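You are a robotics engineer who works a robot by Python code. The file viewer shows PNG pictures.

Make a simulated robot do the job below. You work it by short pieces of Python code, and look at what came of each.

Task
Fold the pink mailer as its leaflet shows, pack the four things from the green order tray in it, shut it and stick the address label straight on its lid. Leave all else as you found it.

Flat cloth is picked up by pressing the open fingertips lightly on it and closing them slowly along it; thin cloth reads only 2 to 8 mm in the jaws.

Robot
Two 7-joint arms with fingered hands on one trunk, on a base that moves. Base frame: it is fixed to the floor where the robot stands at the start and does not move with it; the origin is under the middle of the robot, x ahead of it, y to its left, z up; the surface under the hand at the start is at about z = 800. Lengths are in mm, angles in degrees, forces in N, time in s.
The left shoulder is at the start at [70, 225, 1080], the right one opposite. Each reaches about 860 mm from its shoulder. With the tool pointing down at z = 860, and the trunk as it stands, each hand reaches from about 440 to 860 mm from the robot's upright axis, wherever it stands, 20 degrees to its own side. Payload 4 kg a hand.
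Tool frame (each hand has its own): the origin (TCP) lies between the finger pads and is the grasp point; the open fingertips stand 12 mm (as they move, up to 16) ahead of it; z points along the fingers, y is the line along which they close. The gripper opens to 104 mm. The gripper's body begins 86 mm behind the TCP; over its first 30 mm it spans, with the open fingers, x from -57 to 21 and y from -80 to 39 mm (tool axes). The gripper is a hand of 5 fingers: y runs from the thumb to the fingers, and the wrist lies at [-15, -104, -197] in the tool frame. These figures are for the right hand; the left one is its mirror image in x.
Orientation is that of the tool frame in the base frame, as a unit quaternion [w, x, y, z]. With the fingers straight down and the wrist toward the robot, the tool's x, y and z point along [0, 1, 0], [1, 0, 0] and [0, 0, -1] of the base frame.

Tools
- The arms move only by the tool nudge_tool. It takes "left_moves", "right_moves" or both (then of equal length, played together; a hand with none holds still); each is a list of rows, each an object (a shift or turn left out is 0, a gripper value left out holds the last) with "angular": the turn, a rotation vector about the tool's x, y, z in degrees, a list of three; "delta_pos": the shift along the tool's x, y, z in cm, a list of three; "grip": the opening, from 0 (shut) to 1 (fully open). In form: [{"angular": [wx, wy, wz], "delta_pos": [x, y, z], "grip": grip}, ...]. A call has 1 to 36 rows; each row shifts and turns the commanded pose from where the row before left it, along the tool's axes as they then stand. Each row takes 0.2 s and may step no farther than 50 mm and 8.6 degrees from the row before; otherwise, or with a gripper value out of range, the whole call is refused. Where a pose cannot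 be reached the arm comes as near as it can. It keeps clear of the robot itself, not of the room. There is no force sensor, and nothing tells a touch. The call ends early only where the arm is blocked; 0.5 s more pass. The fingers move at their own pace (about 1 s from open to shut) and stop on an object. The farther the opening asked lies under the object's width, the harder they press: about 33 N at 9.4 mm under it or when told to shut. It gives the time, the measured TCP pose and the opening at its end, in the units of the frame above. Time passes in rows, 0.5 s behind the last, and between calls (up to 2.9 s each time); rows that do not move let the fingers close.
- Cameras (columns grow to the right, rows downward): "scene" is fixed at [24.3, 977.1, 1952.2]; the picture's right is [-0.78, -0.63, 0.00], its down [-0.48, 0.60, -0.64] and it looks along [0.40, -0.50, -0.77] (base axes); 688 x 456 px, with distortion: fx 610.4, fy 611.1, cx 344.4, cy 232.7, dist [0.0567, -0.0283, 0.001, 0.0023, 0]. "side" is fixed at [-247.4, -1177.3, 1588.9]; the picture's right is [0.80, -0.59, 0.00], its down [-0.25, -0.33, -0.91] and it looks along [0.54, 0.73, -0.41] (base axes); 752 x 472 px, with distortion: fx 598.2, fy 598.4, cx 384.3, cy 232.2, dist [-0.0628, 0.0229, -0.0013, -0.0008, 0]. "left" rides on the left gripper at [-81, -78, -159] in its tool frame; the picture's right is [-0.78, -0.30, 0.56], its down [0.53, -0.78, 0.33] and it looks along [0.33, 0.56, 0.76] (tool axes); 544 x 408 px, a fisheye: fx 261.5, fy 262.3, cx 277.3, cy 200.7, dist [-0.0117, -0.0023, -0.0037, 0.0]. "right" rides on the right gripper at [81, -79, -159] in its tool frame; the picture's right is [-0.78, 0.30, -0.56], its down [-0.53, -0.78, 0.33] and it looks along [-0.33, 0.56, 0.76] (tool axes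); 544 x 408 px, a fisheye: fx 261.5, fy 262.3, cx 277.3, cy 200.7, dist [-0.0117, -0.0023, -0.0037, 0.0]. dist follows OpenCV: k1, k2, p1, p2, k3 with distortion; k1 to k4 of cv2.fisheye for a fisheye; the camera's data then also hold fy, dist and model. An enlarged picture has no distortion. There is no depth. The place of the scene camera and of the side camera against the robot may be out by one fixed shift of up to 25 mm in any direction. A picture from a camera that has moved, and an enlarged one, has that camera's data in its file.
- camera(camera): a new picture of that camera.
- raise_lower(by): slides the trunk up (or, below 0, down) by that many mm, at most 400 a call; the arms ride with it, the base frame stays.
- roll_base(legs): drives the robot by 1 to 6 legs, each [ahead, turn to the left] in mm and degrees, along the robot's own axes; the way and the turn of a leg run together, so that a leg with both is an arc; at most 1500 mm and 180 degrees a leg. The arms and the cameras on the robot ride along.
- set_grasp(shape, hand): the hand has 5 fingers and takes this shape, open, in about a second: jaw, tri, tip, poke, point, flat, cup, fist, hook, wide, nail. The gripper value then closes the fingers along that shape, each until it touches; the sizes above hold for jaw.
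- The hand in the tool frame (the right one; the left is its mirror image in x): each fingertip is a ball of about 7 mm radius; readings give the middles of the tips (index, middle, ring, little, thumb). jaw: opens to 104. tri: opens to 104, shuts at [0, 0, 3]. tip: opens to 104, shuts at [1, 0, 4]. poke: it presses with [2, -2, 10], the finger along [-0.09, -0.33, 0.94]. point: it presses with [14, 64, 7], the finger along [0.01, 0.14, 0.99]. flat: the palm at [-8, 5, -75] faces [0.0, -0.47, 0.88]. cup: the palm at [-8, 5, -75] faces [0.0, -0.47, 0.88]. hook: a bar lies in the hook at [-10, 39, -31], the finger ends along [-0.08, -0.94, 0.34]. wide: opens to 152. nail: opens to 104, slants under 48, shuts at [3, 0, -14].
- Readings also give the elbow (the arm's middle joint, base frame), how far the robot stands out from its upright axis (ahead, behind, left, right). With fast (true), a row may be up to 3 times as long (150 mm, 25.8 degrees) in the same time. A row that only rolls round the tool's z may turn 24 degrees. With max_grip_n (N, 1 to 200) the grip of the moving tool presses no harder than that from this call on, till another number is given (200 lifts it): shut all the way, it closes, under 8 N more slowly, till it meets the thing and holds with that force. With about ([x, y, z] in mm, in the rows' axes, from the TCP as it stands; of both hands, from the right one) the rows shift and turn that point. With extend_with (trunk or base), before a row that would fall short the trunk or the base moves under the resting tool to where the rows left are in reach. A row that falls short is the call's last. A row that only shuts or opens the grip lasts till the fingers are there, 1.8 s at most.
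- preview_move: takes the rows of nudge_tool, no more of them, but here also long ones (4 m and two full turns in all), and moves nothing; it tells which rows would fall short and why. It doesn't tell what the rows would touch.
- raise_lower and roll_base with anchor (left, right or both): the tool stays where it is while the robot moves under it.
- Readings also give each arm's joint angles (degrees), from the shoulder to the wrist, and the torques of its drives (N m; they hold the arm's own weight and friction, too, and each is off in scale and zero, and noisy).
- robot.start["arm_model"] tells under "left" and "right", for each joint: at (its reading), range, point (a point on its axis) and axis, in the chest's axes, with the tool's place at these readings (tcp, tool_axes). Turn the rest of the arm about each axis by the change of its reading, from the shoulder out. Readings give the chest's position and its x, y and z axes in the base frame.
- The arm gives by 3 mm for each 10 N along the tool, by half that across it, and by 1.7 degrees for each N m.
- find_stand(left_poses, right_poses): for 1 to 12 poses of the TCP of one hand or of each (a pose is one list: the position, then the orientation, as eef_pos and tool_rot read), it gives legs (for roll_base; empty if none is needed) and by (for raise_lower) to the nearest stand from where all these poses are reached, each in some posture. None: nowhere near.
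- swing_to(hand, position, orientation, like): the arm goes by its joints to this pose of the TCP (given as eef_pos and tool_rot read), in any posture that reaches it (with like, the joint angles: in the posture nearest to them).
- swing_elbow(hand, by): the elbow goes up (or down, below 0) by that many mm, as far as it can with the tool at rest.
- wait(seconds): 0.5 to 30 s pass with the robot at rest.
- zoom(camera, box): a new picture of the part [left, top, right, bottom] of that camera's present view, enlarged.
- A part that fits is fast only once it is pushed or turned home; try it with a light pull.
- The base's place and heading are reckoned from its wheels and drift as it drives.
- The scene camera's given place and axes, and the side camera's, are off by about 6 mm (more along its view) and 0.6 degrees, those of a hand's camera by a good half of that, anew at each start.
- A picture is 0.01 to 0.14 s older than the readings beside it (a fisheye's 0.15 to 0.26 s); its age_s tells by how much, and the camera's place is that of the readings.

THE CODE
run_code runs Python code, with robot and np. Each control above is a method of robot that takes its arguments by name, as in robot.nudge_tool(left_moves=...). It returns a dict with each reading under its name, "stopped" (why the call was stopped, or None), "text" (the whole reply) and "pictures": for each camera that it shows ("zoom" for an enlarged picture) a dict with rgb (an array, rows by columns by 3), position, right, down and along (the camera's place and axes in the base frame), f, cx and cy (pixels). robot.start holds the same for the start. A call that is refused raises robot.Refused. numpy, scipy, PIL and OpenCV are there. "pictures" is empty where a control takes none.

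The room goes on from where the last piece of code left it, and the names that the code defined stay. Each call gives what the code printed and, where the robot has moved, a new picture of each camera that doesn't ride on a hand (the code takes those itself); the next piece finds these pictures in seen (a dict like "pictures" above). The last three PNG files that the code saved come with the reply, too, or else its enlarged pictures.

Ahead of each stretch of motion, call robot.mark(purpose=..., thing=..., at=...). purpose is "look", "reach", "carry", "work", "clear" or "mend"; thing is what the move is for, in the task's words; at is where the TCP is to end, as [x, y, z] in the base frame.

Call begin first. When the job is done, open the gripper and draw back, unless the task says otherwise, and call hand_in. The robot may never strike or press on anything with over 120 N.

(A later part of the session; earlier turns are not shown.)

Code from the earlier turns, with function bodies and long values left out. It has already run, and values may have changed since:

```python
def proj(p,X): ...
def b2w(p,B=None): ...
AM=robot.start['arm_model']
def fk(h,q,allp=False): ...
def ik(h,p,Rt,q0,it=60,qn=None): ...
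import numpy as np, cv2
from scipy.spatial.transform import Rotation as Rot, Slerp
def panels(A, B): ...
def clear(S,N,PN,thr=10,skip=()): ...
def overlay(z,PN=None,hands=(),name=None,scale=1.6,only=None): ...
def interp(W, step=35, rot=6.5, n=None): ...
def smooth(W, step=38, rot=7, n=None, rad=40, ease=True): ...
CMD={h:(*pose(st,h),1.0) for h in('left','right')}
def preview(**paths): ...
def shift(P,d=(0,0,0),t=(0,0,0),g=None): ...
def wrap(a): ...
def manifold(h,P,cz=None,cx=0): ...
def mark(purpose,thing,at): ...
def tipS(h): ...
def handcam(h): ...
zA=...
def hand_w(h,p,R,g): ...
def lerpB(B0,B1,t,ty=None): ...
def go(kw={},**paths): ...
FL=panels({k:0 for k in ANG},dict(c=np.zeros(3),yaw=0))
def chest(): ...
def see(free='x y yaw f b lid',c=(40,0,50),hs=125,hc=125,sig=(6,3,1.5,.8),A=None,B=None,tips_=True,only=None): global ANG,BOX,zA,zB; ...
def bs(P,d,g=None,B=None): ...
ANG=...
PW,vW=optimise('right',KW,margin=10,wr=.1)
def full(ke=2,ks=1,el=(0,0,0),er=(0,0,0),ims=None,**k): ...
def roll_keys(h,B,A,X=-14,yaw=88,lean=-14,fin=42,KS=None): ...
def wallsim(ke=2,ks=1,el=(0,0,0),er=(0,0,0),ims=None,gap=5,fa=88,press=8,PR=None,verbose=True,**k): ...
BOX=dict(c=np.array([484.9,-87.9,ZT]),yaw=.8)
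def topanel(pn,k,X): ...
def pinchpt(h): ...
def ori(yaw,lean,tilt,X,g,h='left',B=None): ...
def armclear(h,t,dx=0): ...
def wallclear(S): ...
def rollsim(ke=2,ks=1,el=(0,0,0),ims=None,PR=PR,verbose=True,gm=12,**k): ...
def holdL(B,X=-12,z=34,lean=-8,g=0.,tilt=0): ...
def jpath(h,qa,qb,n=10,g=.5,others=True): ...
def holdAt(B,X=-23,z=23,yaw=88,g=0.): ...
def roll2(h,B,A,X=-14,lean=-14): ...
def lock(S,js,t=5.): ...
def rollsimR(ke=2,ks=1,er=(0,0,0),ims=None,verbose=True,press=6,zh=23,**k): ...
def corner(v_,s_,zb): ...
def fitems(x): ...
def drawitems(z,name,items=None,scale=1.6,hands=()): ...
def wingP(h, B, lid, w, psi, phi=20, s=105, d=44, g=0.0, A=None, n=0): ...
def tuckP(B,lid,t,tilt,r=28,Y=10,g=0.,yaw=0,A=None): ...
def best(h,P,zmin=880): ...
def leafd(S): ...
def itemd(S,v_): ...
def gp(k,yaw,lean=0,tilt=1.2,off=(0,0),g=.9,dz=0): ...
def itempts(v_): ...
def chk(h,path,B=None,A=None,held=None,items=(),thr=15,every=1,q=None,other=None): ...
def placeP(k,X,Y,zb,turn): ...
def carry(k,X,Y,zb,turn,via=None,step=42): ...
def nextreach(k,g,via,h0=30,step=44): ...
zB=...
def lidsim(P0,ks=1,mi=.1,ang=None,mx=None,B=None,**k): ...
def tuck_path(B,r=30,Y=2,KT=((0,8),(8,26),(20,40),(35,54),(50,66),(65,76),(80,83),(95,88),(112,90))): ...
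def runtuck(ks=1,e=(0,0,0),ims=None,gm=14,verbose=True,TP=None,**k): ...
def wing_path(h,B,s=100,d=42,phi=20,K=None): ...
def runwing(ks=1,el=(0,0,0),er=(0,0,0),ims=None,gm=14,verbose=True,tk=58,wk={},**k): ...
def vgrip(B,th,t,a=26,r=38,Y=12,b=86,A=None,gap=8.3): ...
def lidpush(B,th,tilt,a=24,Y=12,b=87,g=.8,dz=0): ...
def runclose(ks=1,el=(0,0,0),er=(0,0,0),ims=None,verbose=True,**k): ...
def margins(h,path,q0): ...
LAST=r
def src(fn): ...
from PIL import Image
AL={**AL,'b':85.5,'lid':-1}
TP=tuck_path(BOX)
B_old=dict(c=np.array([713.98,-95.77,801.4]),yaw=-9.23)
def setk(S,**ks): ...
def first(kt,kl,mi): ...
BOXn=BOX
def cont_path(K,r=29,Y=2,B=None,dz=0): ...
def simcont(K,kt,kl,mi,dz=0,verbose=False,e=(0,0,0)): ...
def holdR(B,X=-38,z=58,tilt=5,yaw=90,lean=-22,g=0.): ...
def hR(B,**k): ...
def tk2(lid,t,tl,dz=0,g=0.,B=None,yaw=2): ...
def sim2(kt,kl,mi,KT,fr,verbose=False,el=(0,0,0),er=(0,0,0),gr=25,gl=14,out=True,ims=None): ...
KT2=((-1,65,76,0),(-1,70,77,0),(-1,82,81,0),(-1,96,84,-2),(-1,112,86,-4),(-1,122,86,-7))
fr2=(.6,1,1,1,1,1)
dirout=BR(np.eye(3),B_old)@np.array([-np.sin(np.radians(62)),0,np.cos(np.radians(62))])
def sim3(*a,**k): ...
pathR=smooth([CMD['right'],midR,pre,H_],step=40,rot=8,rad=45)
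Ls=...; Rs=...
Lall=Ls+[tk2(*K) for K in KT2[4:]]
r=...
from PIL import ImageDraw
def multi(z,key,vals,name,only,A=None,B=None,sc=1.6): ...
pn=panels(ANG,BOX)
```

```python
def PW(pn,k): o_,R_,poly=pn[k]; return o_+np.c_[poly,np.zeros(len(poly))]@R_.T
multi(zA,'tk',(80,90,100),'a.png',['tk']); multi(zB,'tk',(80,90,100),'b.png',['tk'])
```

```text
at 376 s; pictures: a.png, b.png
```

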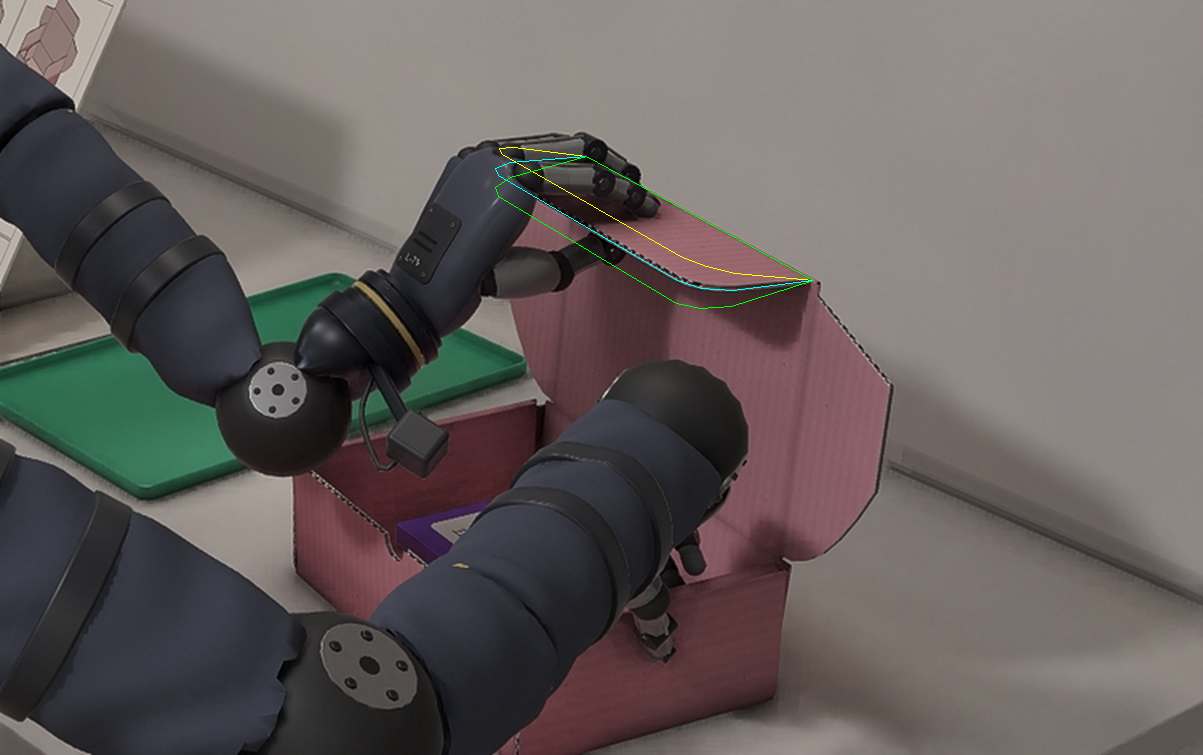

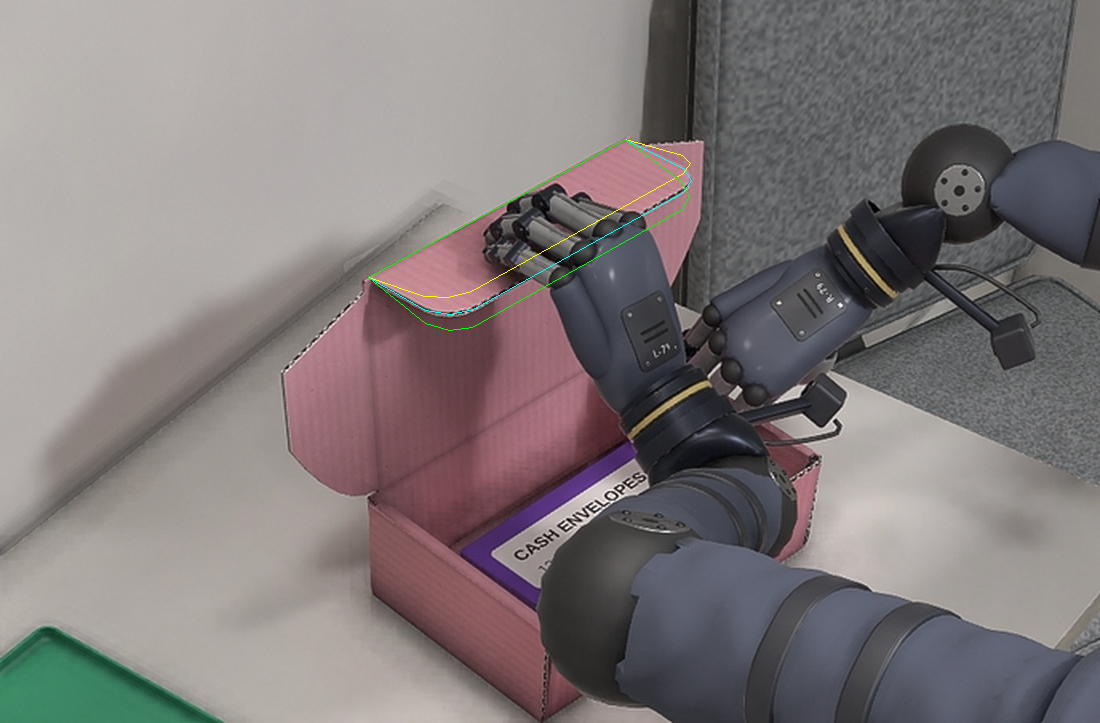

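```python
ANG['tk']=89.
Pe=tk2(-1,115,86,-4.5)
mark('work','pink mailer tuck flap',Pe[0])
r=go(left=interp([CMD['left'],Pe],n=3),kw=dict(max_grip_n=14))
see(free='x y yaw lid',c=(40,0,150),hs=125,hc=135,A={'tk':110})
multi(zA,'tk',(100,110,120),'a.png',['tk']); multi(zB,'tk',(100,110,120),'b.png',['tk'])
```

```text
t 377.2 rows 3 chest [66.2, 8.7, 1191.7]
left at [ 783.1 -105.5 1033.9] err [-1.4 -2.4  6.7] rot err [-0.3 -0.6 -0.3] open 0.4 q [  76.    8. -117.   67.  -46.  -87.  132.] elbow [ 492.  196. 1103.]
right at [ 693.8 -212.   863.4] err [0.8 2.7 1.8] rot err [0.3 0.  0.1] open 1.5 q [ 54.  33. -58.  76.  86. -51. -74.] elbow [ 311. -426. 1033.]
{'x': 713.6, 'y': -95.9, 'yaw': -9.8, 'lid': -1.6} inl 0.42 outside 2
at 377 s; pictures: scene, side, a.png, b.png
```

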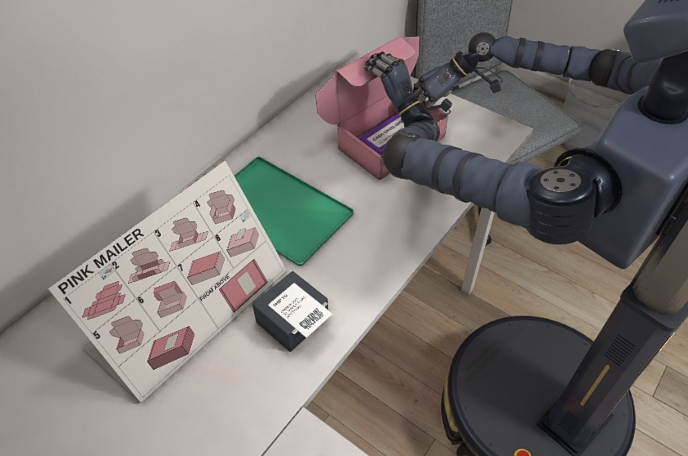

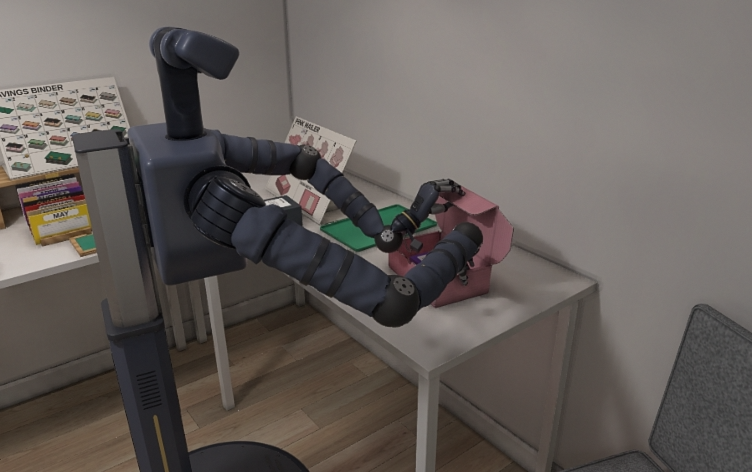

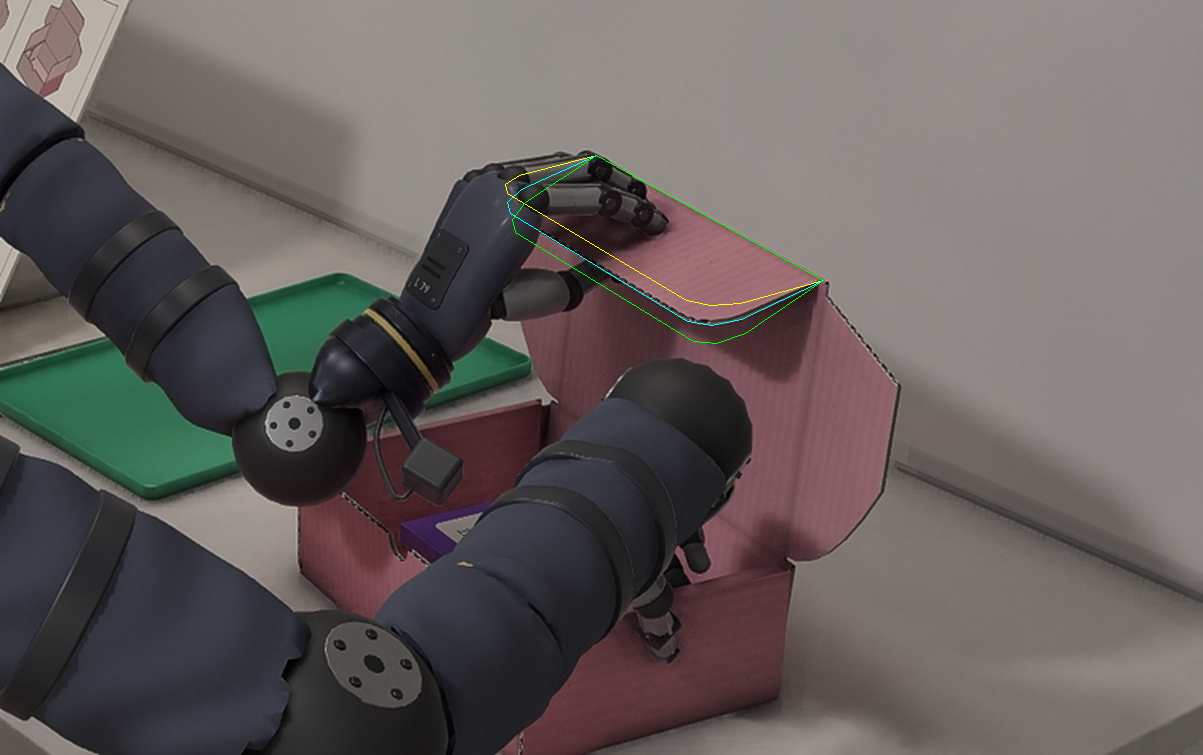

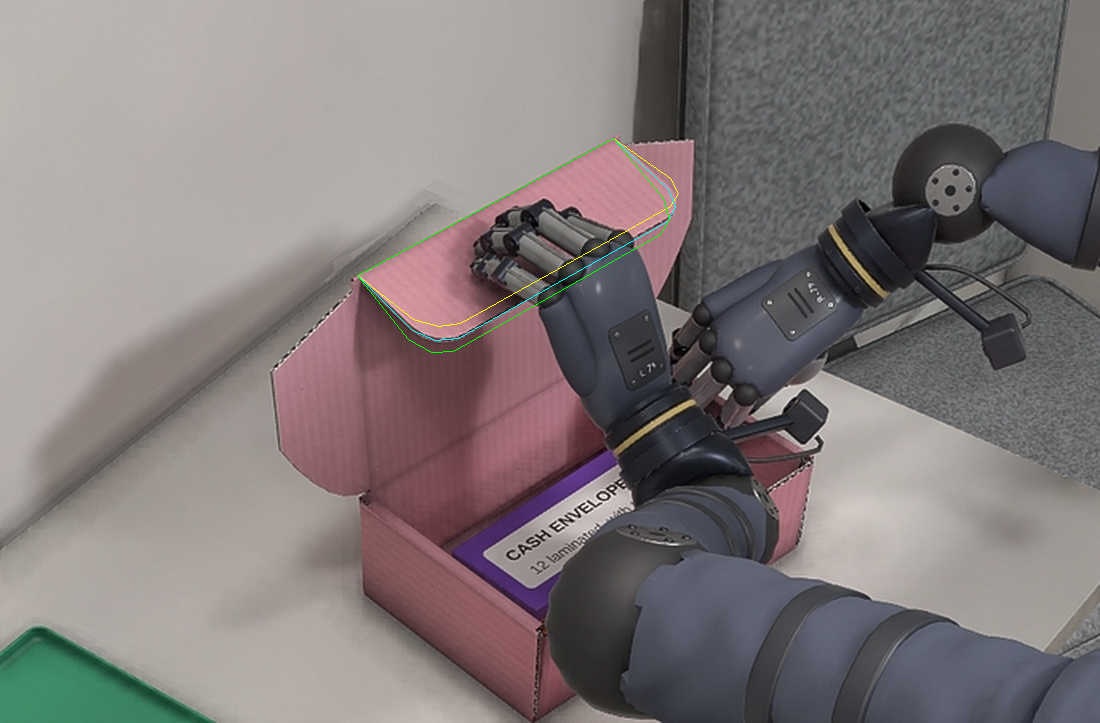

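```python
ANG['tk']=109.
_lidsim=lidsim; KS={}
def lidsim(*a,**k): return setk(_lidsim(*a,**k),**KS)
for KS in (dict(tk=2,wl=2,wr=2,lid=1),dict(tk=1.7,wl=1.7,wr=1.7,lid=1.7)):
    print(KS); S_=runclose(1,verbose=False,mi=.06)
KS={}
```

```text
{'tk': 2, 'wl': 2, 'wr': 2, 'lid': 1}
6 b 85 lid 1 tk 57 wl 93 wr 93 | B [698 -93   9] y-9.8 t[6 0] | 
10 b 85 lid 45 tk 57 wl 89 wr 89 | B [698 -93   9] y-9.8 t[7 0] | 
Lon b 85 lid 42 tk 57 wl 86 wr 86 | B [712 -88   2] y-8.8 t[-1  0] | L.thT>wl 12.8 L.ixT>wl 8.2 L.mdT>wl 5.5 L.rgT>wl 3.8 R.th>wr 1.2 L.ixT>lid 11.7
Rout b 86 lid 44 tk 57 wl 87 wr 87 | B [712 -88   1] y-8.1 t[0 0] | L.ixT>lid 10.9
V2 b 87 lid 49 tk 92 wl 89 wr 89 | B [712 -88   0] y-8.1 t[0 0] | L.ixT>lid 4.7 L.thT>tk 6.7 L.mdT>lid 2.6
V5 b 88 lid 72 tk 83 wl 95 wr 95 | B [712 -88   0] y-8.1 t[0 0] | L.thT>tk 7.0 L.ixT>lid 4.9 L.mdT>lid 2.7
V6 b 89 lid 76 tk 77 wl 96 wr 96 | B [712 -88   0] y-8.1 t[0 0] | L.thT>tk 4.6 L.ixT>lid 3.9 L.mdT>lid 2.3
P91 b 91 lid 87 tk 41 wl 97 wr 97 | B [712 -88   1] y-8.1 t[-1  0] | L.thT>tk 3.6 L.ixT>lid 5.2 L.mdT>lid 9.8
off b 90 lid 86 tk 46 wl 96 wr 96 | B [712 -88   0] y-8.1 t[0 0] | L.ixT>lid 4.3 L.mdT>lid 8.4
{'tk': 1.7, 'wl': 1.7, 'wr': 1.7, 'lid': 1.7}
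6 b 85 lid -1 tk 58 wl 94 wr 94 | B [713 -96   1] y-9.8 t[1 0] | 
10 b 88 lid 36 tk 57 wl 89 wr 89 | B [713 -96   0] y-9.8 t[0 0] | 
Lon b 89 lid 35 tk 62 wl 85 wr 87 | B [714 -93   0] y-9.4 t[0 0] | L.thT>wl 13.6 L.ixT>wl 8.2 L.mdT>wl 5.5 L.rgT>wl 3.8 L.th>wl 1.6 L.thT>tk 2.0 L.ixT>lid 4.5
Rout b 90 lid 34 tk 64 wl 85 wr 85 | B [714 -91   0] y-8.5 t[0 0] | L.thT>tk 2.3 L.ixT>lid 4.3
V2 b 90 lid 41 tk 111 wl 88 wr 87 | B [714 -91   0] y-8.5 t[0 0] | L.thT>tk 8.0 L.ixT>lid 1.1
V5 b 91 lid 67 tk 104 wl 95 wr 95 | B [714 -91   0] y-8.5 t[0 0] | L.thT>tk 7.8 L.ixT>lid 6.5 L.mdT>lid 4.6
V6 b 91 lid 72 tk 101 wl 97 wr 97 | B [715 -91   0] y-8.5 t[0 0] | L.thT>tk 7.7 L.ixT>lid 6.5 L.mdT>lid 4.7
P91 b 91 lid 89 tk 90 wl 100 wr 100 | B [714 -90   0] y-8.5 t[0 0] | L.thT>tk 7.3 L.ixT>lid 5.9 L.mdT>lid 5.0
off b 90 lid 89 tk 90 wl 99 wr 99 | B [714 -90   0] y-8.5 t[0 0] | L.ixT>lid 1.3 L.mdT>lid 4.3
at 377 s; pictures: none, as the robot has not moved
```

```python
Aw={**AL,'tk':60,'b':85.7,'lid':-2}
WL=wing_path('left',BOX); WR=wing_path('right',BOX)
def mkapp(stop=-62):
    Pr=tk2(-1,62,70,g=.33)
    rel=interp([CMD['left'],tk2(-1,92,82,g=.05)],n=2)+interp([tk2(-1,92,82,g=.05),tk2(-1,68,74,g=.24)],n=2)+[Pr]
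    o1=shift(Pr,dirout*62,g=.36); eL=shift(WL[0],t=(0,0,stop),g=.38)
    mL=(b2w([10,140,285]),interp([o1,eL],n=5)[1][1],.38); m2=(b2w([62,222,225]),interp([o1,eL],n=5)[3][1],.38)
    L=rel+smooth([Pr,o1,mL,m2,eL],step=32,rot=8,rad=35)
    H0=CMD['right']; relR=[H0,H0,shift(H0,g=.12),shift(H0,g=.25),shift(H0,g=.33)]
    u=shift(H0,(0,0,48),t=(0,0,-10),g=.36); eR=shift(WR[0],t=(0,0,stop),g=.38)
    mR=(b2w([30,-205,165]),interp([u,eR],n=2)[0][1],.38)
    n=len(L)-len(rel)
    R_=relR+smooth([relR[-1],u,mR,eR],n=n,rad=30)
    return L,R_
Lp,Rp=mkapp()
print(len(Lp),len(Rp))
chk('left',Lp,A=Aw,other=Rp,thr=25); chk('right',Rp,A=Aw,thr=25)
print(margins('left',Lp+WL,np.array(LAST['left_joint angles']))[1]); print(margins('right',Rp+WR,np.array(LAST['right_joint angles']))[1])
```

```text
20 20
0 [ 784 -103 1035] 0.03 ['lid:mdT 21', 'tk:md -3']  {} leaf 290 {} 41(cam-palm) 547 [  72   11 -108   70  -50  -82  126] 
1 [ 783 -103 1044] 0.05 ['lid:thT 23', 'tk:md -10']  {} leaf 282 {} 50(cam-palm) 538 [  70   13 -101   73  -52  -78  121] 
2 [ 785 -103 1050] 0.15 ['lid:thT 24', 'tk:ltT -9']  {} leaf 277 {} 62(cam-palm) 527 [ 69  15 -96  77 -50 -74 116] 
3 [ 787 -103 1056] 0.24 ['lid:thT 25', 'tk:ltT 2']  {} leaf 274 {} 76(cam-palm) 517 [ 69  16 -92  80 -46 -70 110] 
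4 [ 788 -104 1059] 0.33 ['tk:ltT 11']  {} leaf 272 {} 88(cam-palm) 510 [ 68  16 -88  82 -42 -68 105] 
5 [ 775 -102 1066] 0.34 ['tk:ltT 9']  {} leaf 269 {} 80(cam-palm) 496 [ 67  18 -86  86 -42 -69 102] 
6 [ 749  -96 1080] 0.35 ['tk:ixT 12']  {} leaf 264 {} 100(cam-palm) 467 [ 66  20 -84  94 -41 -72  97] 
7 [ 737  -71 1088] 0.36 ['tk:mdT 21']  {} leaf 257 {} 138(th-md) 436 [ 64  25 -80 101 -36 -70  97] 
8 [ 739  -42 1087] 0.37 ['tk:mdT 19']  {} leaf 257 {} 177(thT-md) 418 [ 63  31 -76 106 -30 -65  99] 
9 [ 742  -14 1087] 0.37 ['tk:mdT 18']  {} leaf 264 {} 223(thT-ix) 405 [ 62  37 -72 109 -23 -60 102] 
10 [ 745   15 1087] 0.38 []  {} leaf 273 {} 266(thT-ix) 397 [ 61  43 -69 111 -15 -53 104] 
11 [ 751   39 1083] 0.38 []  {} leaf 270 {} 306(thT-ix) 400 [ 60  48 -66 110  -7 -46 106] 
12 [ 762   57 1072] 0.38 []  {} leaf 256 {} 333(thT-ixT) 416 [ 60  51 -64 106   0 -37 107] 
13 [ 776   72 1060] 0.38 []  {} leaf 232 {} 351(thT-ixT) 438 [ 60  52 -65 101  10 -28 106] 
14 [ 790   88 1047] 0.38 []  {} leaf 200 {} 371(thT-ixT) 464 [ 64  54 -69  94  22 -19 103] 
15 [ 804  102 1034] 0.38 []  {} leaf 163 {} 391(thT-ixT) 492 [ 73  55 -82  87  39  -8  98] 
16 [ 815  109 1023] 0.38 []  {} leaf 132 {} 405(thT-ixT) 520 [  89   51 -109   79   54    6  102] 
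17 [ 825  107 1013] 0.38 []  {} leaf 109 {} 405(thT-thT) 546 [  95   46 -123   70   49   18  121] 
18 [ 832  105 1006] 0.38 []  {} leaf 96 {} 403(thT-thT) 565 [  94   42 -125   64   42   24  133] 
19 [ 835  103 1004] 0.38 []  {} leaf 91 {} 403(thT-thT) 572 [  92   42 -123   61   37   26  139] 
0 [ 693 -215  862] 0.0 ['efr:thT 1', 'ebr:thT -1', 'or:thT -6', 'brr:rgT 1', 'ir:mdT -3']  {} leaf 571 {}  531 [ 54  33 -57  75  86 -51 -74] 
1 [ 693 -215  862] 0.0 ['efr:thT 1', 'ebr:thT -1', 'or:thT -6', 'brr:rgT 1', 'ir:mdT -3']  {} leaf 571 {}  531 [ 54  33 -57  75  85 -51 -74] 
2 [ 693 -215  862] 0.12 ['efr:thT 5', 'ebr:thT 4', 'or:thT 0', 'brr:rgT 5', 'ir:mdT 3']  {} leaf 569 {}  531 [ 54  33 -57  75  85 -51 -74] 
3 [ 693 -215  862] 0.25 ['efr:thT 11', 'ebr:thT 11', 'or:thT 7', 'brr:rgT 11', 'ir:mdT 10']  {} leaf 567 {}  531 [ 54  33 -57  75  85 -51 -74] 
4 [ 693 -215  862] 0.33 ['efr:thT 15', 'ebr:thT 15', 'or:thT 11', 'brr:rgT 15', 'ir:mdT 14']  {} leaf 565 {}  531 [ 54  33 -56  75  85 -51 -75] 
5 [ 691 -215  889] 0.34 ['efr:thT 21', 'ebr:thT 21', 'or:thT 12', 'brr:thT 12', 'ir:ixT 15']  {} leaf 566 {}  521 [ 56  34 -56  78  85 -54 -71] 
6 [ 691 -225  924] 0.36 []  {} leaf 582 {}  520 [ 57  36 -53  79  88 -56 -66] 
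7 [ 694 -238  931] 0.37 []  {} leaf 603 {}  530 [ 57  36 -50  75  93 -57 -62] 
8 [ 697 -252  939] 0.37 []  {} leaf 624 {}  540 [ 56  36 -47  72  96 -57 -58] 
9 [ 700 -266  946] 0.37 []  {} leaf 641 {}  548 [ 55  37 -44  69 100 -58 -54] 
10 [ 703 -280  954] 0.37 ['wr:ltT 21']  {} leaf 658 {}  556 [ 54  37 -41  67 102 -58 -49] 
11 [ 706 -294  962] 0.38 ['wr:rg 22']  {} leaf 675 {}  562 [ 53  37 -38  65 104 -58 -43] 
12 [ 711 -304  968] 0.38 []  {} leaf 688 {}  567 [ 52  37 -35  63 105 -57 -36] 
13 [ 720 -308  974] 0.38 ['wr:mdT 24']  {} leaf 695 {}  570 [ 52  36 -33  61 105 -55 -28] 
14 [ 728 -311  980] 0.38 ['wr:mdT 21']  {} leaf 702 {}  572 [ 51  35 -32  61 105 -53 -20] 
15 [ 736 -314  986] 0.38 ['wr:ixT 16']  {} leaf 709 {}  572 [ 50  35 -30  61 104 -50 -10] 
16 [ 744 -318  992] 0.38 ['wr:ixT 16']  {} leaf 712 {}  570 [ 49  35 -29  61 102 -47   0] 
17 [ 753 -321  998] 0.38 ['wr:ixT 20']  {} leaf 712 {}  567 [ 48  35 -29  63 100 -44  12] 
18 [ 758 -323 1002] 0.38 ['wr:ixT 25']  {} leaf 712 {}  565 [ 48  35 -30  63  98 -41  21] 
19 [ 761 -324 1004] 0.38 []  {} leaf 713 {}  564 [ 48  35 -29  64  96 -41  25] 
{'m': 22, 'q6': 1, 'err': np.float64(0.0), 'elz': (879, 1202), 'ely': 174, 'wd': (397, 576), 'end': [16, 1, -26, 101, -43, -60, 125]}
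{'m': 19, 'q6': 33, 'err': np.float64(0.0), 'elz': (878, 1052), 'ely': 229, 'wd': (435, 572), 'end': [15, 0, -26, 102, -45, -60, 125]}
at 377 s; pictures: none, as the robot has not moved
```

```python
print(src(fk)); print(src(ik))
def fkP(h,q,g):
    c,Rc=chest(); r_=fk(h,q,True); return (r_[0]@Rc.T+c,Rc@r_[1],g)
eL=shift(WL[0],t=(0,0,-62),g=.38)
c_,Rc_=chest()
for q,el in manifold('left',eL)[::2]: print(q.round().astype(int),el.round())
```

```text
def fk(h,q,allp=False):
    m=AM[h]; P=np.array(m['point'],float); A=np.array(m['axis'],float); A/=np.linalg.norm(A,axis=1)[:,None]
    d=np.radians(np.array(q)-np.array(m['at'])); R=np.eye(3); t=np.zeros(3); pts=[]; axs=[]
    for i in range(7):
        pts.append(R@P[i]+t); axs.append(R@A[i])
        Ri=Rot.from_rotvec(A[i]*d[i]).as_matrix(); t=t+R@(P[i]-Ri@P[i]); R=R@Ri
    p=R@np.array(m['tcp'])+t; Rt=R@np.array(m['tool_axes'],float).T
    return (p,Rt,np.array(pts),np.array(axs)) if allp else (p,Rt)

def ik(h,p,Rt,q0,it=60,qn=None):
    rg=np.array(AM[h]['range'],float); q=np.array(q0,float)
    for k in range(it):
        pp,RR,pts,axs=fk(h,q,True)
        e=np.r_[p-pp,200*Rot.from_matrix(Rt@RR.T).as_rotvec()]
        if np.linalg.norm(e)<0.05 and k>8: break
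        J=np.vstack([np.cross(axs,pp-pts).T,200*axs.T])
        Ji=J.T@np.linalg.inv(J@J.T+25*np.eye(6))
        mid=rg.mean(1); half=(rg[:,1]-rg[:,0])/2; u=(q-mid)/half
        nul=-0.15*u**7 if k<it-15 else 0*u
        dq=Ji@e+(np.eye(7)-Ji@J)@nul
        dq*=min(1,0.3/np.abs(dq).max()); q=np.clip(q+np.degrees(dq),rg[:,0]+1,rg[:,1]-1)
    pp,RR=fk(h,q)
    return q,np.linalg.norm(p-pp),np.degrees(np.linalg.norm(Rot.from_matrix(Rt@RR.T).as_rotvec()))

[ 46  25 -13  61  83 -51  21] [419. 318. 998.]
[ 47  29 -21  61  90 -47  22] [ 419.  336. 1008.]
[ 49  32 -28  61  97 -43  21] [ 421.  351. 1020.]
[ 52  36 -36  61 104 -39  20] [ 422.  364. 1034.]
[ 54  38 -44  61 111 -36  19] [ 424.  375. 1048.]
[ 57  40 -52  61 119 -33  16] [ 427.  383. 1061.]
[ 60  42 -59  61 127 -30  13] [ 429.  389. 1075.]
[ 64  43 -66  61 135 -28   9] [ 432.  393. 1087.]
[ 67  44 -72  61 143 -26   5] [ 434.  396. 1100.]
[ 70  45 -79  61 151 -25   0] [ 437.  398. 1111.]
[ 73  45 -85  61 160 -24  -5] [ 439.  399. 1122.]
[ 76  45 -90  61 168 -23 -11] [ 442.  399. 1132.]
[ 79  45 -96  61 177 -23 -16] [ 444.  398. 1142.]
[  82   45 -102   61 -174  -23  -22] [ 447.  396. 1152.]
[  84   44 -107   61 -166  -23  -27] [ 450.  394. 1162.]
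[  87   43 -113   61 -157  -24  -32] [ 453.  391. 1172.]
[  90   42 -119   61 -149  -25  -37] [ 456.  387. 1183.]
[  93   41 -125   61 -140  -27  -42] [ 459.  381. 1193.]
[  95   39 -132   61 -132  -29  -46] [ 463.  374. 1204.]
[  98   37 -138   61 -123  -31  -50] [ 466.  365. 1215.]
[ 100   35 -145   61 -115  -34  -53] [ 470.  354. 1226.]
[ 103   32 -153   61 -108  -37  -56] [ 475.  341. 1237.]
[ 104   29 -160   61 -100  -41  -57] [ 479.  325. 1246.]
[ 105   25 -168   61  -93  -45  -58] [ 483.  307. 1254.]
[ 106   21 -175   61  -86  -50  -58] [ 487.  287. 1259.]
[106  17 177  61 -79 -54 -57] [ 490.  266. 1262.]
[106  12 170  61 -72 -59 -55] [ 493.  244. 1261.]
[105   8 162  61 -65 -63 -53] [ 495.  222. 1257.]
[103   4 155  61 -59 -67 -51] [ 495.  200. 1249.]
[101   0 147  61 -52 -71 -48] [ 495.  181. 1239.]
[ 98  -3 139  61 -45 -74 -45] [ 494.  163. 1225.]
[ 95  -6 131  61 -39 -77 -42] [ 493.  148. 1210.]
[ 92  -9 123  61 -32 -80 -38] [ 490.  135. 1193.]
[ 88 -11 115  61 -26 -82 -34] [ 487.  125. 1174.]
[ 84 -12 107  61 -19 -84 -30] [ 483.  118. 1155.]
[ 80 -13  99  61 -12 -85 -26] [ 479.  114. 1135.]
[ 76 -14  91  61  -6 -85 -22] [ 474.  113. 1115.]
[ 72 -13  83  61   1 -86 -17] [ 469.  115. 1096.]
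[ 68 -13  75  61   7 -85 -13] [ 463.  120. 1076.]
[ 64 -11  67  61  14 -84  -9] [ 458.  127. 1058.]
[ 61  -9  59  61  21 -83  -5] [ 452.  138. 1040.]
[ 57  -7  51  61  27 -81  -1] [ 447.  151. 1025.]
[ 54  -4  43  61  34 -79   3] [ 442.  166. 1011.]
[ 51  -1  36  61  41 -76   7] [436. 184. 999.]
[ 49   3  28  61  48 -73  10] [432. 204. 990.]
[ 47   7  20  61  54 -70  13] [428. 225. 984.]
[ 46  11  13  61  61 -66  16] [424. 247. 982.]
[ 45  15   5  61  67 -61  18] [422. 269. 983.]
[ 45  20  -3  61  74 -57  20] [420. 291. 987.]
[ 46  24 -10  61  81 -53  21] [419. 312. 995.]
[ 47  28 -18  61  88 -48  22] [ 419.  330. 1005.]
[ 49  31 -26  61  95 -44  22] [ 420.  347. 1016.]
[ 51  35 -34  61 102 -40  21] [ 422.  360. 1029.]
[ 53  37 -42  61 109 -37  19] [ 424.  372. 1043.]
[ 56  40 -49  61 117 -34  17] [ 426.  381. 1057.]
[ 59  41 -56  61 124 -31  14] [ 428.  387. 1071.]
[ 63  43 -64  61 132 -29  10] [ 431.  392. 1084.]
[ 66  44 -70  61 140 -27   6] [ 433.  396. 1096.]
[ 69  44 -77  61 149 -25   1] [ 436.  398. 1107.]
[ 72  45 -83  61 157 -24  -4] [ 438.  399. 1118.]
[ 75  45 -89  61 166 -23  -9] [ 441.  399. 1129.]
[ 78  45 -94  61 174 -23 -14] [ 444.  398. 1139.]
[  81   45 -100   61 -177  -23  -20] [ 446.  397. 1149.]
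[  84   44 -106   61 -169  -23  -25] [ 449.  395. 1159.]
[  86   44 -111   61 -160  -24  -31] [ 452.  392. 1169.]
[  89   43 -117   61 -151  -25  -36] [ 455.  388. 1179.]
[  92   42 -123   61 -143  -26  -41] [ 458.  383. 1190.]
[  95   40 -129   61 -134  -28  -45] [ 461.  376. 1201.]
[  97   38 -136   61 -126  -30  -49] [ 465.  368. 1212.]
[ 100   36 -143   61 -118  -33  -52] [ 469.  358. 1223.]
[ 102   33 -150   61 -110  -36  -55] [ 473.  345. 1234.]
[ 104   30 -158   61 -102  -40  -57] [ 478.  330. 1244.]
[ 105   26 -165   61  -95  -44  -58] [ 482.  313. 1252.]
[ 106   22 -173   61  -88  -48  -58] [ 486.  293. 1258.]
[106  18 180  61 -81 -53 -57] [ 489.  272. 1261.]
at 377 s; pictures: none, as the robot has not moved
```

```python
def fkP(h,q,g):
    c,Rc=chest(); p,R=fk(h,q); return (Rc@p+c,Rc@R,g)
def jpath(h,q0,q1,g,n=12): return [fkP(h,q0+(q1-q0)*t,g) for t in np.linspace(0,1,n+1)]
def qnear(h,P,like):
    M=[q for q,el in manifold(h,P)]; M+= [wrap(np.r_[q[:4],q[4]+180,-q[5],q[6]+180]) for q in M]
    return min(M,key=lambda q:np.linalg.norm(q-like))
q1=qnear('left',eL,np.array([47,29,-21,61,90,-47,22.]))
for P0_ in (Lp[6],Lp[8]):
    q0=qnear('left',P0_,np.array([75,15,-112,95,-35,-80,120.])); print(q0.round(),q1.round())
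    for P,t in zip(jpath('left',q0,q1,.38),np.linspace(0,1,13)):
        S1,N1=hand_w('left',*P); print(P[0].round(),clear(S1,N1,panels(Aw,BOX),40),leafd(S1))
```

```text
[  84.   18. -107.   94.  -28.  -82.  112.] [ 47.  29. -21.  61.  90. -47.  22.]
[ 749.  -96. 1080.] ['tk:ixT 13'] 449
[ 774.  -74. 1056.] ['tk:ltT -0'] 431
[ 790.  -53. 1029.] ['lid:ixT 8', 'wl:rgT 31', 'tk:ixT -9'] 409
[ 799.  -37. 1002.] ['lid:ixT -5', 'wl:rgT 7', 'tk:rg -10'] 390
[801. -24. 977.] ['lid:ixT -9', 'wl:rgT -3', 'tk:md -5'] 372
[799. -16. 957.] ['lid:ix -9', 'wl:md -10', 'tk:ix 6'] 356
[796. -10. 945.] ['lid:ix -10', 'wl:md -9', 'tk:palm 13'] 339
[794.  -5. 940.] ['lid:ix -10', 'wl:ix -10', 'tk:palm 24'] 312
[794.   3. 943.] ['lid:ix -8', 'wl:rg -10', 'tk:ix 37'] 272
[799.  15. 953.] ['lid:ixT -3', 'wl:ix -10'] 229
[808.  34. 968.] ['lid:ixT 18', 'wl:ix -8'] 184
[820.  63. 985.] ['wl:ixT -2'] 139
[ 835.  103. 1004.] ['wl:ixT 27'] 94
[  86.   31. -105.  106.  -22.  -75.  119.] [ 47.  29. -21.  61.  90. -47.  22.]
[ 739.  -42. 1088.] ['tk:mdT 19'] 390
[ 763.  -29. 1070.] ['tk:rgT 1'] 376
[ 780.  -16. 1051.] ['lid:mdT 33', 'wl:mdT 38', 'tk:mdT -7'] 361
[ 791.   -6. 1032.] ['lid:ixT 12', 'wl:mdT 15', 'tk:ix -7'] 347
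[ 797.    2. 1013.] ['lid:ixT 3', 'wl:ixT 4', 'tk:ix -5'] 335
[799.   8. 998.] ['lid:ixT -1', 'wl:md -1', 'tk:ix 6'] 323
[800.  12. 987.] ['lid:ixT -0', 'wl:md -6', 'tk:ix 17'] 310
[800.  16. 981.] ['lid:ixT 2', 'wl:md -9', 'tk:ix 27'] 288
[802.  21. 980.] ['lid:ixT 6', 'wl:rg -10', 'tk:ix 37'] 253
[806.  31. 983.] ['lid:ixT 15', 'wl:ixT -9'] 215
[813.  47. 990.] ['lid:ixT 32', 'wl:rgT -7'] 175
[823.  70. 997.] ['wl:ixT -2'] 134
[ 835.  103. 1004.] ['wl:ixT 27'] 94
at 377 s; pictures: none, as the robot has not moved
```

```python
pnw=panels(Aw,BOX)
def minclear(h,path,pn):
    m=999; 
    for P in path:
        S1,N1=hand_w(h,*P); c=clear(S1,N1,pn,200); m=min([m]+[float(s.split()[-1]) for s in c])
    return m
R_o=Lp[6][1]
for st_ in((-10,20,300),(-40,40,310),(-40,100,310),(-60,140,300)):
    P0_=(b2w(st_),R_o,.38); q0=qnear('left',P0_,np.array([78,15,-112,95,-35,-80,120.]))
    for en in((60,240,260),(20,240,270),(-20,220,280),(80,250,290)):
        P1_=(b2w(en),eL[1],.38); q1=qnear('left',P1_,np.array([47,29,-21,61,90,-47,22.])); jp=jpath('left',q0,q1,.38)
        print(st_,en,'clear',minclear('left',jp,pnw),'minz',int(min(P[0][2] for P in jp)),'leaf',min(leafd(hand_w('left',*P)[0]) for P in jp),q0.round(),q1.round())
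print(AM['left']['range'])
```

```text
(-10, 20, 300) (60, 240, 260) clear -9.0 minz 984 leaf 98 [  86.   23. -107.  106.  -27.  -88.  109.] [ 47.  35. -19.  71.  88. -51.  32.]
(-10, 20, 300) (20, 240, 270) clear 0.0 minz 976 leaf 124 [  86.   23. -107.  106.  -27.  -88.  109.] [ 41.  41. -18.  83.  87. -50.  40.]
(-10, 20, 300) (-20, 220, 280) clear 14.0 minz 981 leaf 166 [  86.   23. -107.  106.  -27.  -88.  109.] [ 35.  43. -15.  95.  82. -49.  49.]
(-10, 20, 300) (80, 250, 290) clear -9.0 minz 1003 leaf 95 [  86.   23. -107.  106.  -27.  -88.  109.] [ 54.  35. -21.  64.  89. -53.  31.]
(-40, 40, 310) (60, 240, 260) clear 0.0 minz 995 leaf 98 [  87.   27. -108.  114.  -27.  -92.  107.] [ 47.  35. -19.  71.  88. -51.  32.]
(-40, 40, 310) (20, 240, 270) clear 18.0 minz 986 leaf 124 [  87.   27. -108.  114.  -27.  -92.  107.] [ 41.  41. -18.  83.  87. -50.  40.]
(-40, 40, 310) (-20, 220, 280) clear 31.0 minz 992 leaf 166 [  87.   27. -108.  114.  -27.  -92.  107.] [ 35.  43. -15.  95.  82. -49.  49.]
(-40, 40, 310) (80, 250, 290) clear -7.0 minz 1014 leaf 95 [  87.   27. -108.  114.  -27.  -92.  107.] [ 54.  35. -21.  64.  89. -53.  31.]
(-40, 100, 310) (60, 240, 260) clear 18.0 minz 1004 leaf 98 [  89.   38. -110.  119.  -30.  -87.  110.] [ 47.  35. -19.  71.  88. -51.  32.]
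(-40, 100, 310) (20, 240, 270) clear 32.0 minz 995 leaf 124 [  89.   38. -110.  119.  -30.  -87.  110.] [ 41.  41. -18.  83.  87. -50.  40.]
(-40, 100, 310) (-20, 220, 280) clear 37.0 minz 1000 leaf 166 [  89.   38. -110.  119.  -30.  -87.  110.] [ 35.  43. -15.  95.  82. -49.  49.]
(-40, 100, 310) (80, 250, 290) clear 16.0 minz 1025 leaf 95 [  89.   38. -110.  119.  -30.  -87.  110.] [ 54.  35. -21.  64.  89. -53.  31.]
(-60, 140, 300) (60, 240, 260) clear 25.0 minz 1003 leaf 98 [  88.   46. -113.  124.  -34.  -85.  112.] [ 47.  35. -19.  71.  88. -51.  32.]
(-60, 140, 300) (20, 240, 270) clear 53.0 minz 993 leaf 124 [  88.   46. -113.  124.  -34.  -85.  112.] [ 41.  41. -18.  83.  87. -50.  40.]
(-60, 140, 300) (-20, 220, 280) clear 67.0 minz 998 leaf 166 [  88.   46. -113.  124.  -34.  -85.  112.] [ 35.  43. -15.  95.  82. -49.  49.]
(-60, 140, 300) (80, 250, 290) clear 23.0 minz 1024 leaf 95 [  88.   46. -113.  124.  -34.  -85.  112.] [ 54.  35. -21.  64.  89. -53.  31.]
[[-66.0, 170.0], [-23.0, 147.0], [-147.0, 147.0], [2.0, 144.0], [-164.0, 164.0], [-115.0, 115.0], [-172.0, 172.0]]
at 377 s; pictures: none, as the robot has not moved
```

```python
def ik0(h,p,Rt,q0,it=25):
    rg=np.array(AM[h]['range'],float); q=np.array(q0,float)
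    for k in range(it):
        pp,RR,pts,axs=fk(h,q,True); e=np.r_[p-pp,200*Rot.from_matrix(Rt@RR.T).as_rotvec()]
        if np.linalg.norm(e)<0.05: break
        J=np.vstack([np.cross(axs,pp-pts).T,200*axs.T]); dq=J.T@np.linalg.solve(J@J.T+25*np.eye(6),e); dq*=min(1,0.3/np.abs(dq).max()); q=np.clip(q+np.degrees(dq),rg[:,0]+1,rg[:,1]-1)
    return q,np.linalg.norm(e)
def track0(h,path,q):
    c,Rc=chest(); out=[]
    for p,R,g in interp([path[0]]+list(path),step=15,rot=3):
        q,e=ik0(h,Rc.T@(p-c),Rc.T@R,q); out.append(np.r_[q,e,(fk(h,q,True)[2]@Rc.T+c)[3]])
    return np.array(out)
print(track0('left',TP[:6],np.array([100,3,-97,48,67,-61,53.]))[-1].round(),'real [86 10 -117 79 -29 -84 124]')
print(track0('left',[TP[5],tk2(-1,96,84,-2),Pe],np.array([86,10,-117,79,-29,-84,124.]))[-1].round(),'real [76 8 -117 67 -46 -87 132]')
qL=np.array(LAST['left_joint angles'],float)
T_=track0('left',Lp+WL,qL); print(T_[::6].round())
```

```text
[  86.    9. -119.   77.  -28.  -85.  126.    0.  499.  202. 1158.] real [86 10 -117 79 -29 -84 124]
[  78.    6. -122.   66.  -41.  -89.  134.    0.  490.  187. 1114.] real [76 8 -117 67 -46 -87 132]
[[  77.    9. -116.   70.  -43.  -86.  130.    0.  490.  203. 1110.]
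 [  83.   13. -112.   81.  -30.  -78.  121.    0.  498.  227. 1146.]
 [  86.   17. -110.   94.  -26.  -83.  115.    0.  498.  250. 1164.]
 [  88.   33. -107.  107.  -20.  -73.  123.    0.  479.  337. 1178.]
 [  90.   46. -104.  111.  -15.  -56.  131.    0.  444.  405. 1186.]
 [  89.   54. -102.  105.  -11.  -36.  140.    0.  419.  437. 1183.]
 [  85.   55.  -99.   92.   -8.  -14.  149.    0.  413.  444. 1171.]
 [  82.   51.  -98.   76.   -3.    7.  155.    0.  425.  428. 1158.]
 [  80.   44.  -99.   61.    1.   22.  161.    0.  449.  391. 1144.]
 [  76.   41.  -95.   67.    3.    7.  158.    0.  453.  378. 1127.]
 [  69.   43.  -85.   83.   -1.  -25.  160.    0.  439.  390. 1101.]
 [  65.   39.  -81.   92.   -5.  -54.  164.    0.  443.  370. 1080.]
 [  63.   29.  -80.   93.   -8.  -79.  167.    0.  458.  318. 1061.]
 [  60.   29.  -82.   99.  -11.  -84.  169.    0.  450.  318. 1046.]]
at 377 s; pictures: none, as the robot has not moved
```

```python
o1=Lp[6]
M_=manifold('left',o1)
for zt in(1060,1020,990):
    q0=min([(q,el) for q,el in M_ if el[1]>150 and q[5]<0 and q[2]<0],key=lambda a:abs(a[1][2]-zt))[0]
    T_=track0('left',Lp[6:]+WL,q0); rg=np.array(AM['left']['range']); m=np.minimum(T_[:,:7]-rg[:,0],rg[:,1]-T_[:,:7])
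    print(zt,q0.round(),'margins',m.min(0).round(),'q6max',T_[:,5].max().round(),'err',T_[:,7].max().round(1),'elz',T_[:,10].min().round(),'ely',T_[:,9].min().round(),'end',T_[-1,:7].round())
qR=np.array(LAST['right_joint angles'],float); T_=track0('right',Rp+WR,qR); rg=np.array(AM['right']['range']); m=np.minimum(T_[:,:7]-rg[:,0],rg[:,1]-T_[:,:7])
print('R margins',m.min(0).round(),'q6max',T_[:,5].max().round(),'err',T_[:,7].max().round(1),'elz',T_[:,10].min().round(),'end',T_[-1].round())
```

```text
1060 [ 64.  20. -82.  94. -42. -71.  96.] margins [ 77.  36.  21.  33. 115.  42.  29.] q6max 27.0 err 0.0 elz 914.0 ely 246.0 end [ 27.  17. -45. 101. -34. -72. 143.]
1020 [ 56.  18. -71.  94. -47. -64.  89.] margins [72. 29. 10. 33. 90. 47. 38.] q6max 31.0 err 0.0 elz 892.0 ely 214.0 end [ 21.  10. -35. 101. -39. -66. 134.]
990 [ 50.  15. -64.  94. -50. -60.  85.] margins [65. 38.  2. 33.  1. 39. 44.] q6max 76.0 err 63.8 elz 933.0 ely 250.0 end [ 32.  21. -52. 101. 149.  76. -31.]
R margins [86. 28. 77. 42. 50. 47. 38.] q6max -10.0 err 0.0 elz 889.0 end [  20.    9.  -34.  102.  -41.  -67.  134.    0.  220. -282.  889.]
at 377 s; pictures: none, as the robot has not moved
```

```python
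def summ(h,path,q0):
    T_=track0(h,path,q0); rg=np.array(AM[h]['range']); m=np.minimum(T_[:,:7]-rg[:,0],rg[:,1]-T_[:,:7])
    print(h,'margins',m.min(0).round(),'q6',T_[:,5].min().round(),T_[:,5].max().round(),'err',T_[:,7].max().round(1),'elz',T_[:,10].min().round(),'|ely|',abs(T_[:,9]-8).min().round(),'end',T_[-1].round()); return T_
T_=summ('right',Rp,qR); print(T_[::5].round())
for like in ([47,29,-21,61,90,-47,22.],[50,33,-32,61,100,-41,21.]):
    P1_=(b2w((30,235,255)),eL[1],.38); q1=qnear('left',P1_,np.array(like)); print(q1.round())
    T_=summ('left',[P1_,eL]+WL,q1)
    eR=Rp[-1]; q1r=qnear('right',eR,np.array(like)); T_=summ('right',[eR]+WR,q1r)
```

```text
right margins [112.  56.  89.  59.  50.  59.  98.] q6 -56.0 -32.0 err 0.0 elz 1035.0 |ely| 435.0 end [  54.   41.  -47.   64.  112.  -32.   21.    0.  283. -462. 1052.]
[[  54.   33.  -58.   75.   86.  -51.  -74.    0.  308. -427. 1035.]
 [  55.   34.  -57.   77.   86.  -52.  -73.    0.  309. -431. 1040.]
 [  58.   36.  -54.   78.   90.  -56.  -65.    0.  308. -443. 1057.]
 [  57.   37.  -51.   74.   96.  -56.  -61.    0.  304. -446. 1055.]
 [  57.   38.  -48.   70.  101.  -56.  -55.    0.  301. -448. 1054.]
 [  56.   38.  -45.   67.  106.  -56.  -49.    0.  297. -451. 1053.]
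 [  55.   39.  -43.   64.  109.  -55.  -42.    0.  293. -454. 1052.]
 [  55.   39.  -42.   62.  112.  -53.  -34.    0.  291. -454. 1050.]
 [  54.   39.  -41.   61.  113.  -49.  -24.    0.  291. -453. 1048.]
 [  54.   39.  -42.   61.  114.  -45.  -13.    0.  289. -454. 1046.]
 [  53.   39.  -43.   62.  114.  -40.   -0.    0.  286. -456. 1046.]
 [  54.   40.  -45.   63.  113.  -35.   14.    0.  284. -460. 1049.]]
[ 42.  39. -19.  80.  88. -48.  37.]
left margins [ 77.  10. 119.  43.  74.  62.  60.] q6 -53.0 -31.0 err 0.0 elz 880.0 |ely| 109.0 end [ 11. -12. -14. 101. -46. -49. 112.   0. 239. 136. 880.]
right margins [ 76.   8. 121.  42.  76.  63.  60.] q6 -52.0 -32.0 err 0.0 elz 881.0 |ely| 164.0 end [  10.  -13.  -13.  102.  -49.  -49.  112.    0.  188. -156.  881.]
[ 46.  46. -31.  80.  97. -41.  37.]
left margins [ 80.  18. 105.  43.  65.  56.  50.] q6 -59.0 -24.0 err 0.0 elz 877.0 |ely| 152.0 end [ 14.  -2. -23. 101. -44. -57. 122.   0. 265. 184. 877.]
right margins [ 80.  18. 106.  42.  66.  55.  49.] q6 -60.0 -24.0 err 0.0 elz 877.0 |ely| 223.0 end [  14.   -3.  -23.  102.  -46.  -58.  123.    0.  200. -218.  877.]
at 377 s; pictures: none, as the robot has not moved
```

```python
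LIKE=np.array([49,32,-29,61,97,-43,21.])
relL=Lp[:5]; Pr=relL[-1]; o1=shift(Pr,dirout*62,g=.36); sL=(b2w((-45,100,308)),o1[1],.38)
Lp2=relL+smooth([Pr,o1,sL],step=35,rot=8,rad=30)
T_=summ('left',Lp2,qL); q0=T_[-1,:7]
for en in((30,235,255),(20,235,250),(40,245,240),(10,230,230)):
    P1_=(b2w(en),eL[1],.38); q1=qnear('left',P1_,LIKE); jp=jpath('left',q0,q1,.38); print(en,minclear('left',jp,pnw),int(min(P[0][2] for P in jp)),minclear('left',interp([P1_,eL],n=6),pnw),q1.round())
H0=CMD['right']; relR=Rp[:5]; u=shift(H0,(0,0,48),t=(0,0,-10),g=.36)
for d_ in((0,0,0),(-10,-25,10),(-15,-50,15)):
    u2=bs(u,d_,g=.38); Rp2=relR+smooth([relR[-1],u,u2] if any(d_) else [relR[-1],u],n=len(Lp2)-5,rad=25)
    q0r=track0('right',Rp2,qR)[-1,:7]; q1r=qnear('right',eR,LIKE); jp=jpath('right',q0r,q1r,.38); print(d_,minclear('right',jp,pnw),[P[0].round().astype(int).tolist() for P in jp[::3]])
```

```text
left margins [ 79.  32.  31.  24. 121.  26.  42.] q6 -89.0 -77.0 err 0.0 elz 1110.0 |ely| 195.0 end [  91.   37. -114.  120.  -30.  -89.  112.    0.  471.  358. 1190.]
(30, 235, 255) 37.0 966 27.0 [ 45.  44. -28.  80.  95. -42.  37.]
(20, 235, 250) 38.0 964 27.0 [ 42.  45. -26.  82.  93. -42.  38.]
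(40, 245, 240) 36.0 958 27.0 [ 45.  43. -28.  75.  98. -43.  31.]
(10, 230, 230) 43.0 946 27.0 [ 39.  46. -28.  84.  95. -39.  37.]
(0, 0, 0) -4.0 [[688, -215, 919], [703, -228, 935], [721, -246, 957], [741, -277, 981], [761, -324, 1004]]
(-10, -25, 10) 1.0 [[674, -237, 929], [693, -246, 944], [714, -259, 964], [738, -284, 985], [761, -324, 1004]]
(-15, -50, 15) 3.0 [[665, -261, 934], [686, -264, 949], [709, -272, 967], [735, -290, 987], [761, -324, 1004]]
at 377 s; pictures: none, as the robot has not moved
```

```python
n2=15
Lp2=relL+smooth([Pr,o1,sL],n=8,rad=30); Lp2+= [Lp2[-1]]*0
mR=(b2w([25,-210,165]),interp([u,eR],n=2)[0][1],.38)
Rp2=relR+smooth([relR[-1],u,mR,eR],n=n2,rad=30)
Lp2=relL+smooth([Pr,o1,sL],n=n2-4,rad=30)
print(minclear('left',Lp2[5:],pnw),minclear('right',Rp2[5:],pnw))
r=preview(left=Lp2,right=Rp2)
if 'every row is in reach' in r['text']:
    mark('clear','pink mailer tuck flap',Lp2[-1][0])
    r=go(left=Lp2,right=Rp2,kw=dict(max_grip_n=14))
    see(free='x y yaw lid',c=(40,0,150),hs=125,hc=135,A={'tk':60})
    multi(zA,'tk',(50,60,70),'c.png',['tk'])
```

```text
10.0 12.0
every row is in reach
t 383.9 rows 31 chest [68.0, 9.1, 1190.5]
left at [ 685.9    9.5 1108.4] err [-0.3 -0.8 -1. ] rot err [ 0.1 -0.  -0. ] open 37.8 q [  92.   37. -114.  120.  -29.  -89.  111.] elbow [ 475.  359. 1189.]
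right at [ 761.2 -324.7 1003.4] err [ 0.3 -0.4 -0.2] rot err [-0.  -0.2 -0. ] open 39.7 q [ 54.  42. -47.  65. 112. -32.  21.] elbow [ 281. -464. 1051.]
{'x': 712.5, 'y': -96.9, 'yaw': -9.4, 'lid': -1.5} inl 0.40 outside 39
at 384 s; pictures: scene, side, a.png, b.png, c.png
```

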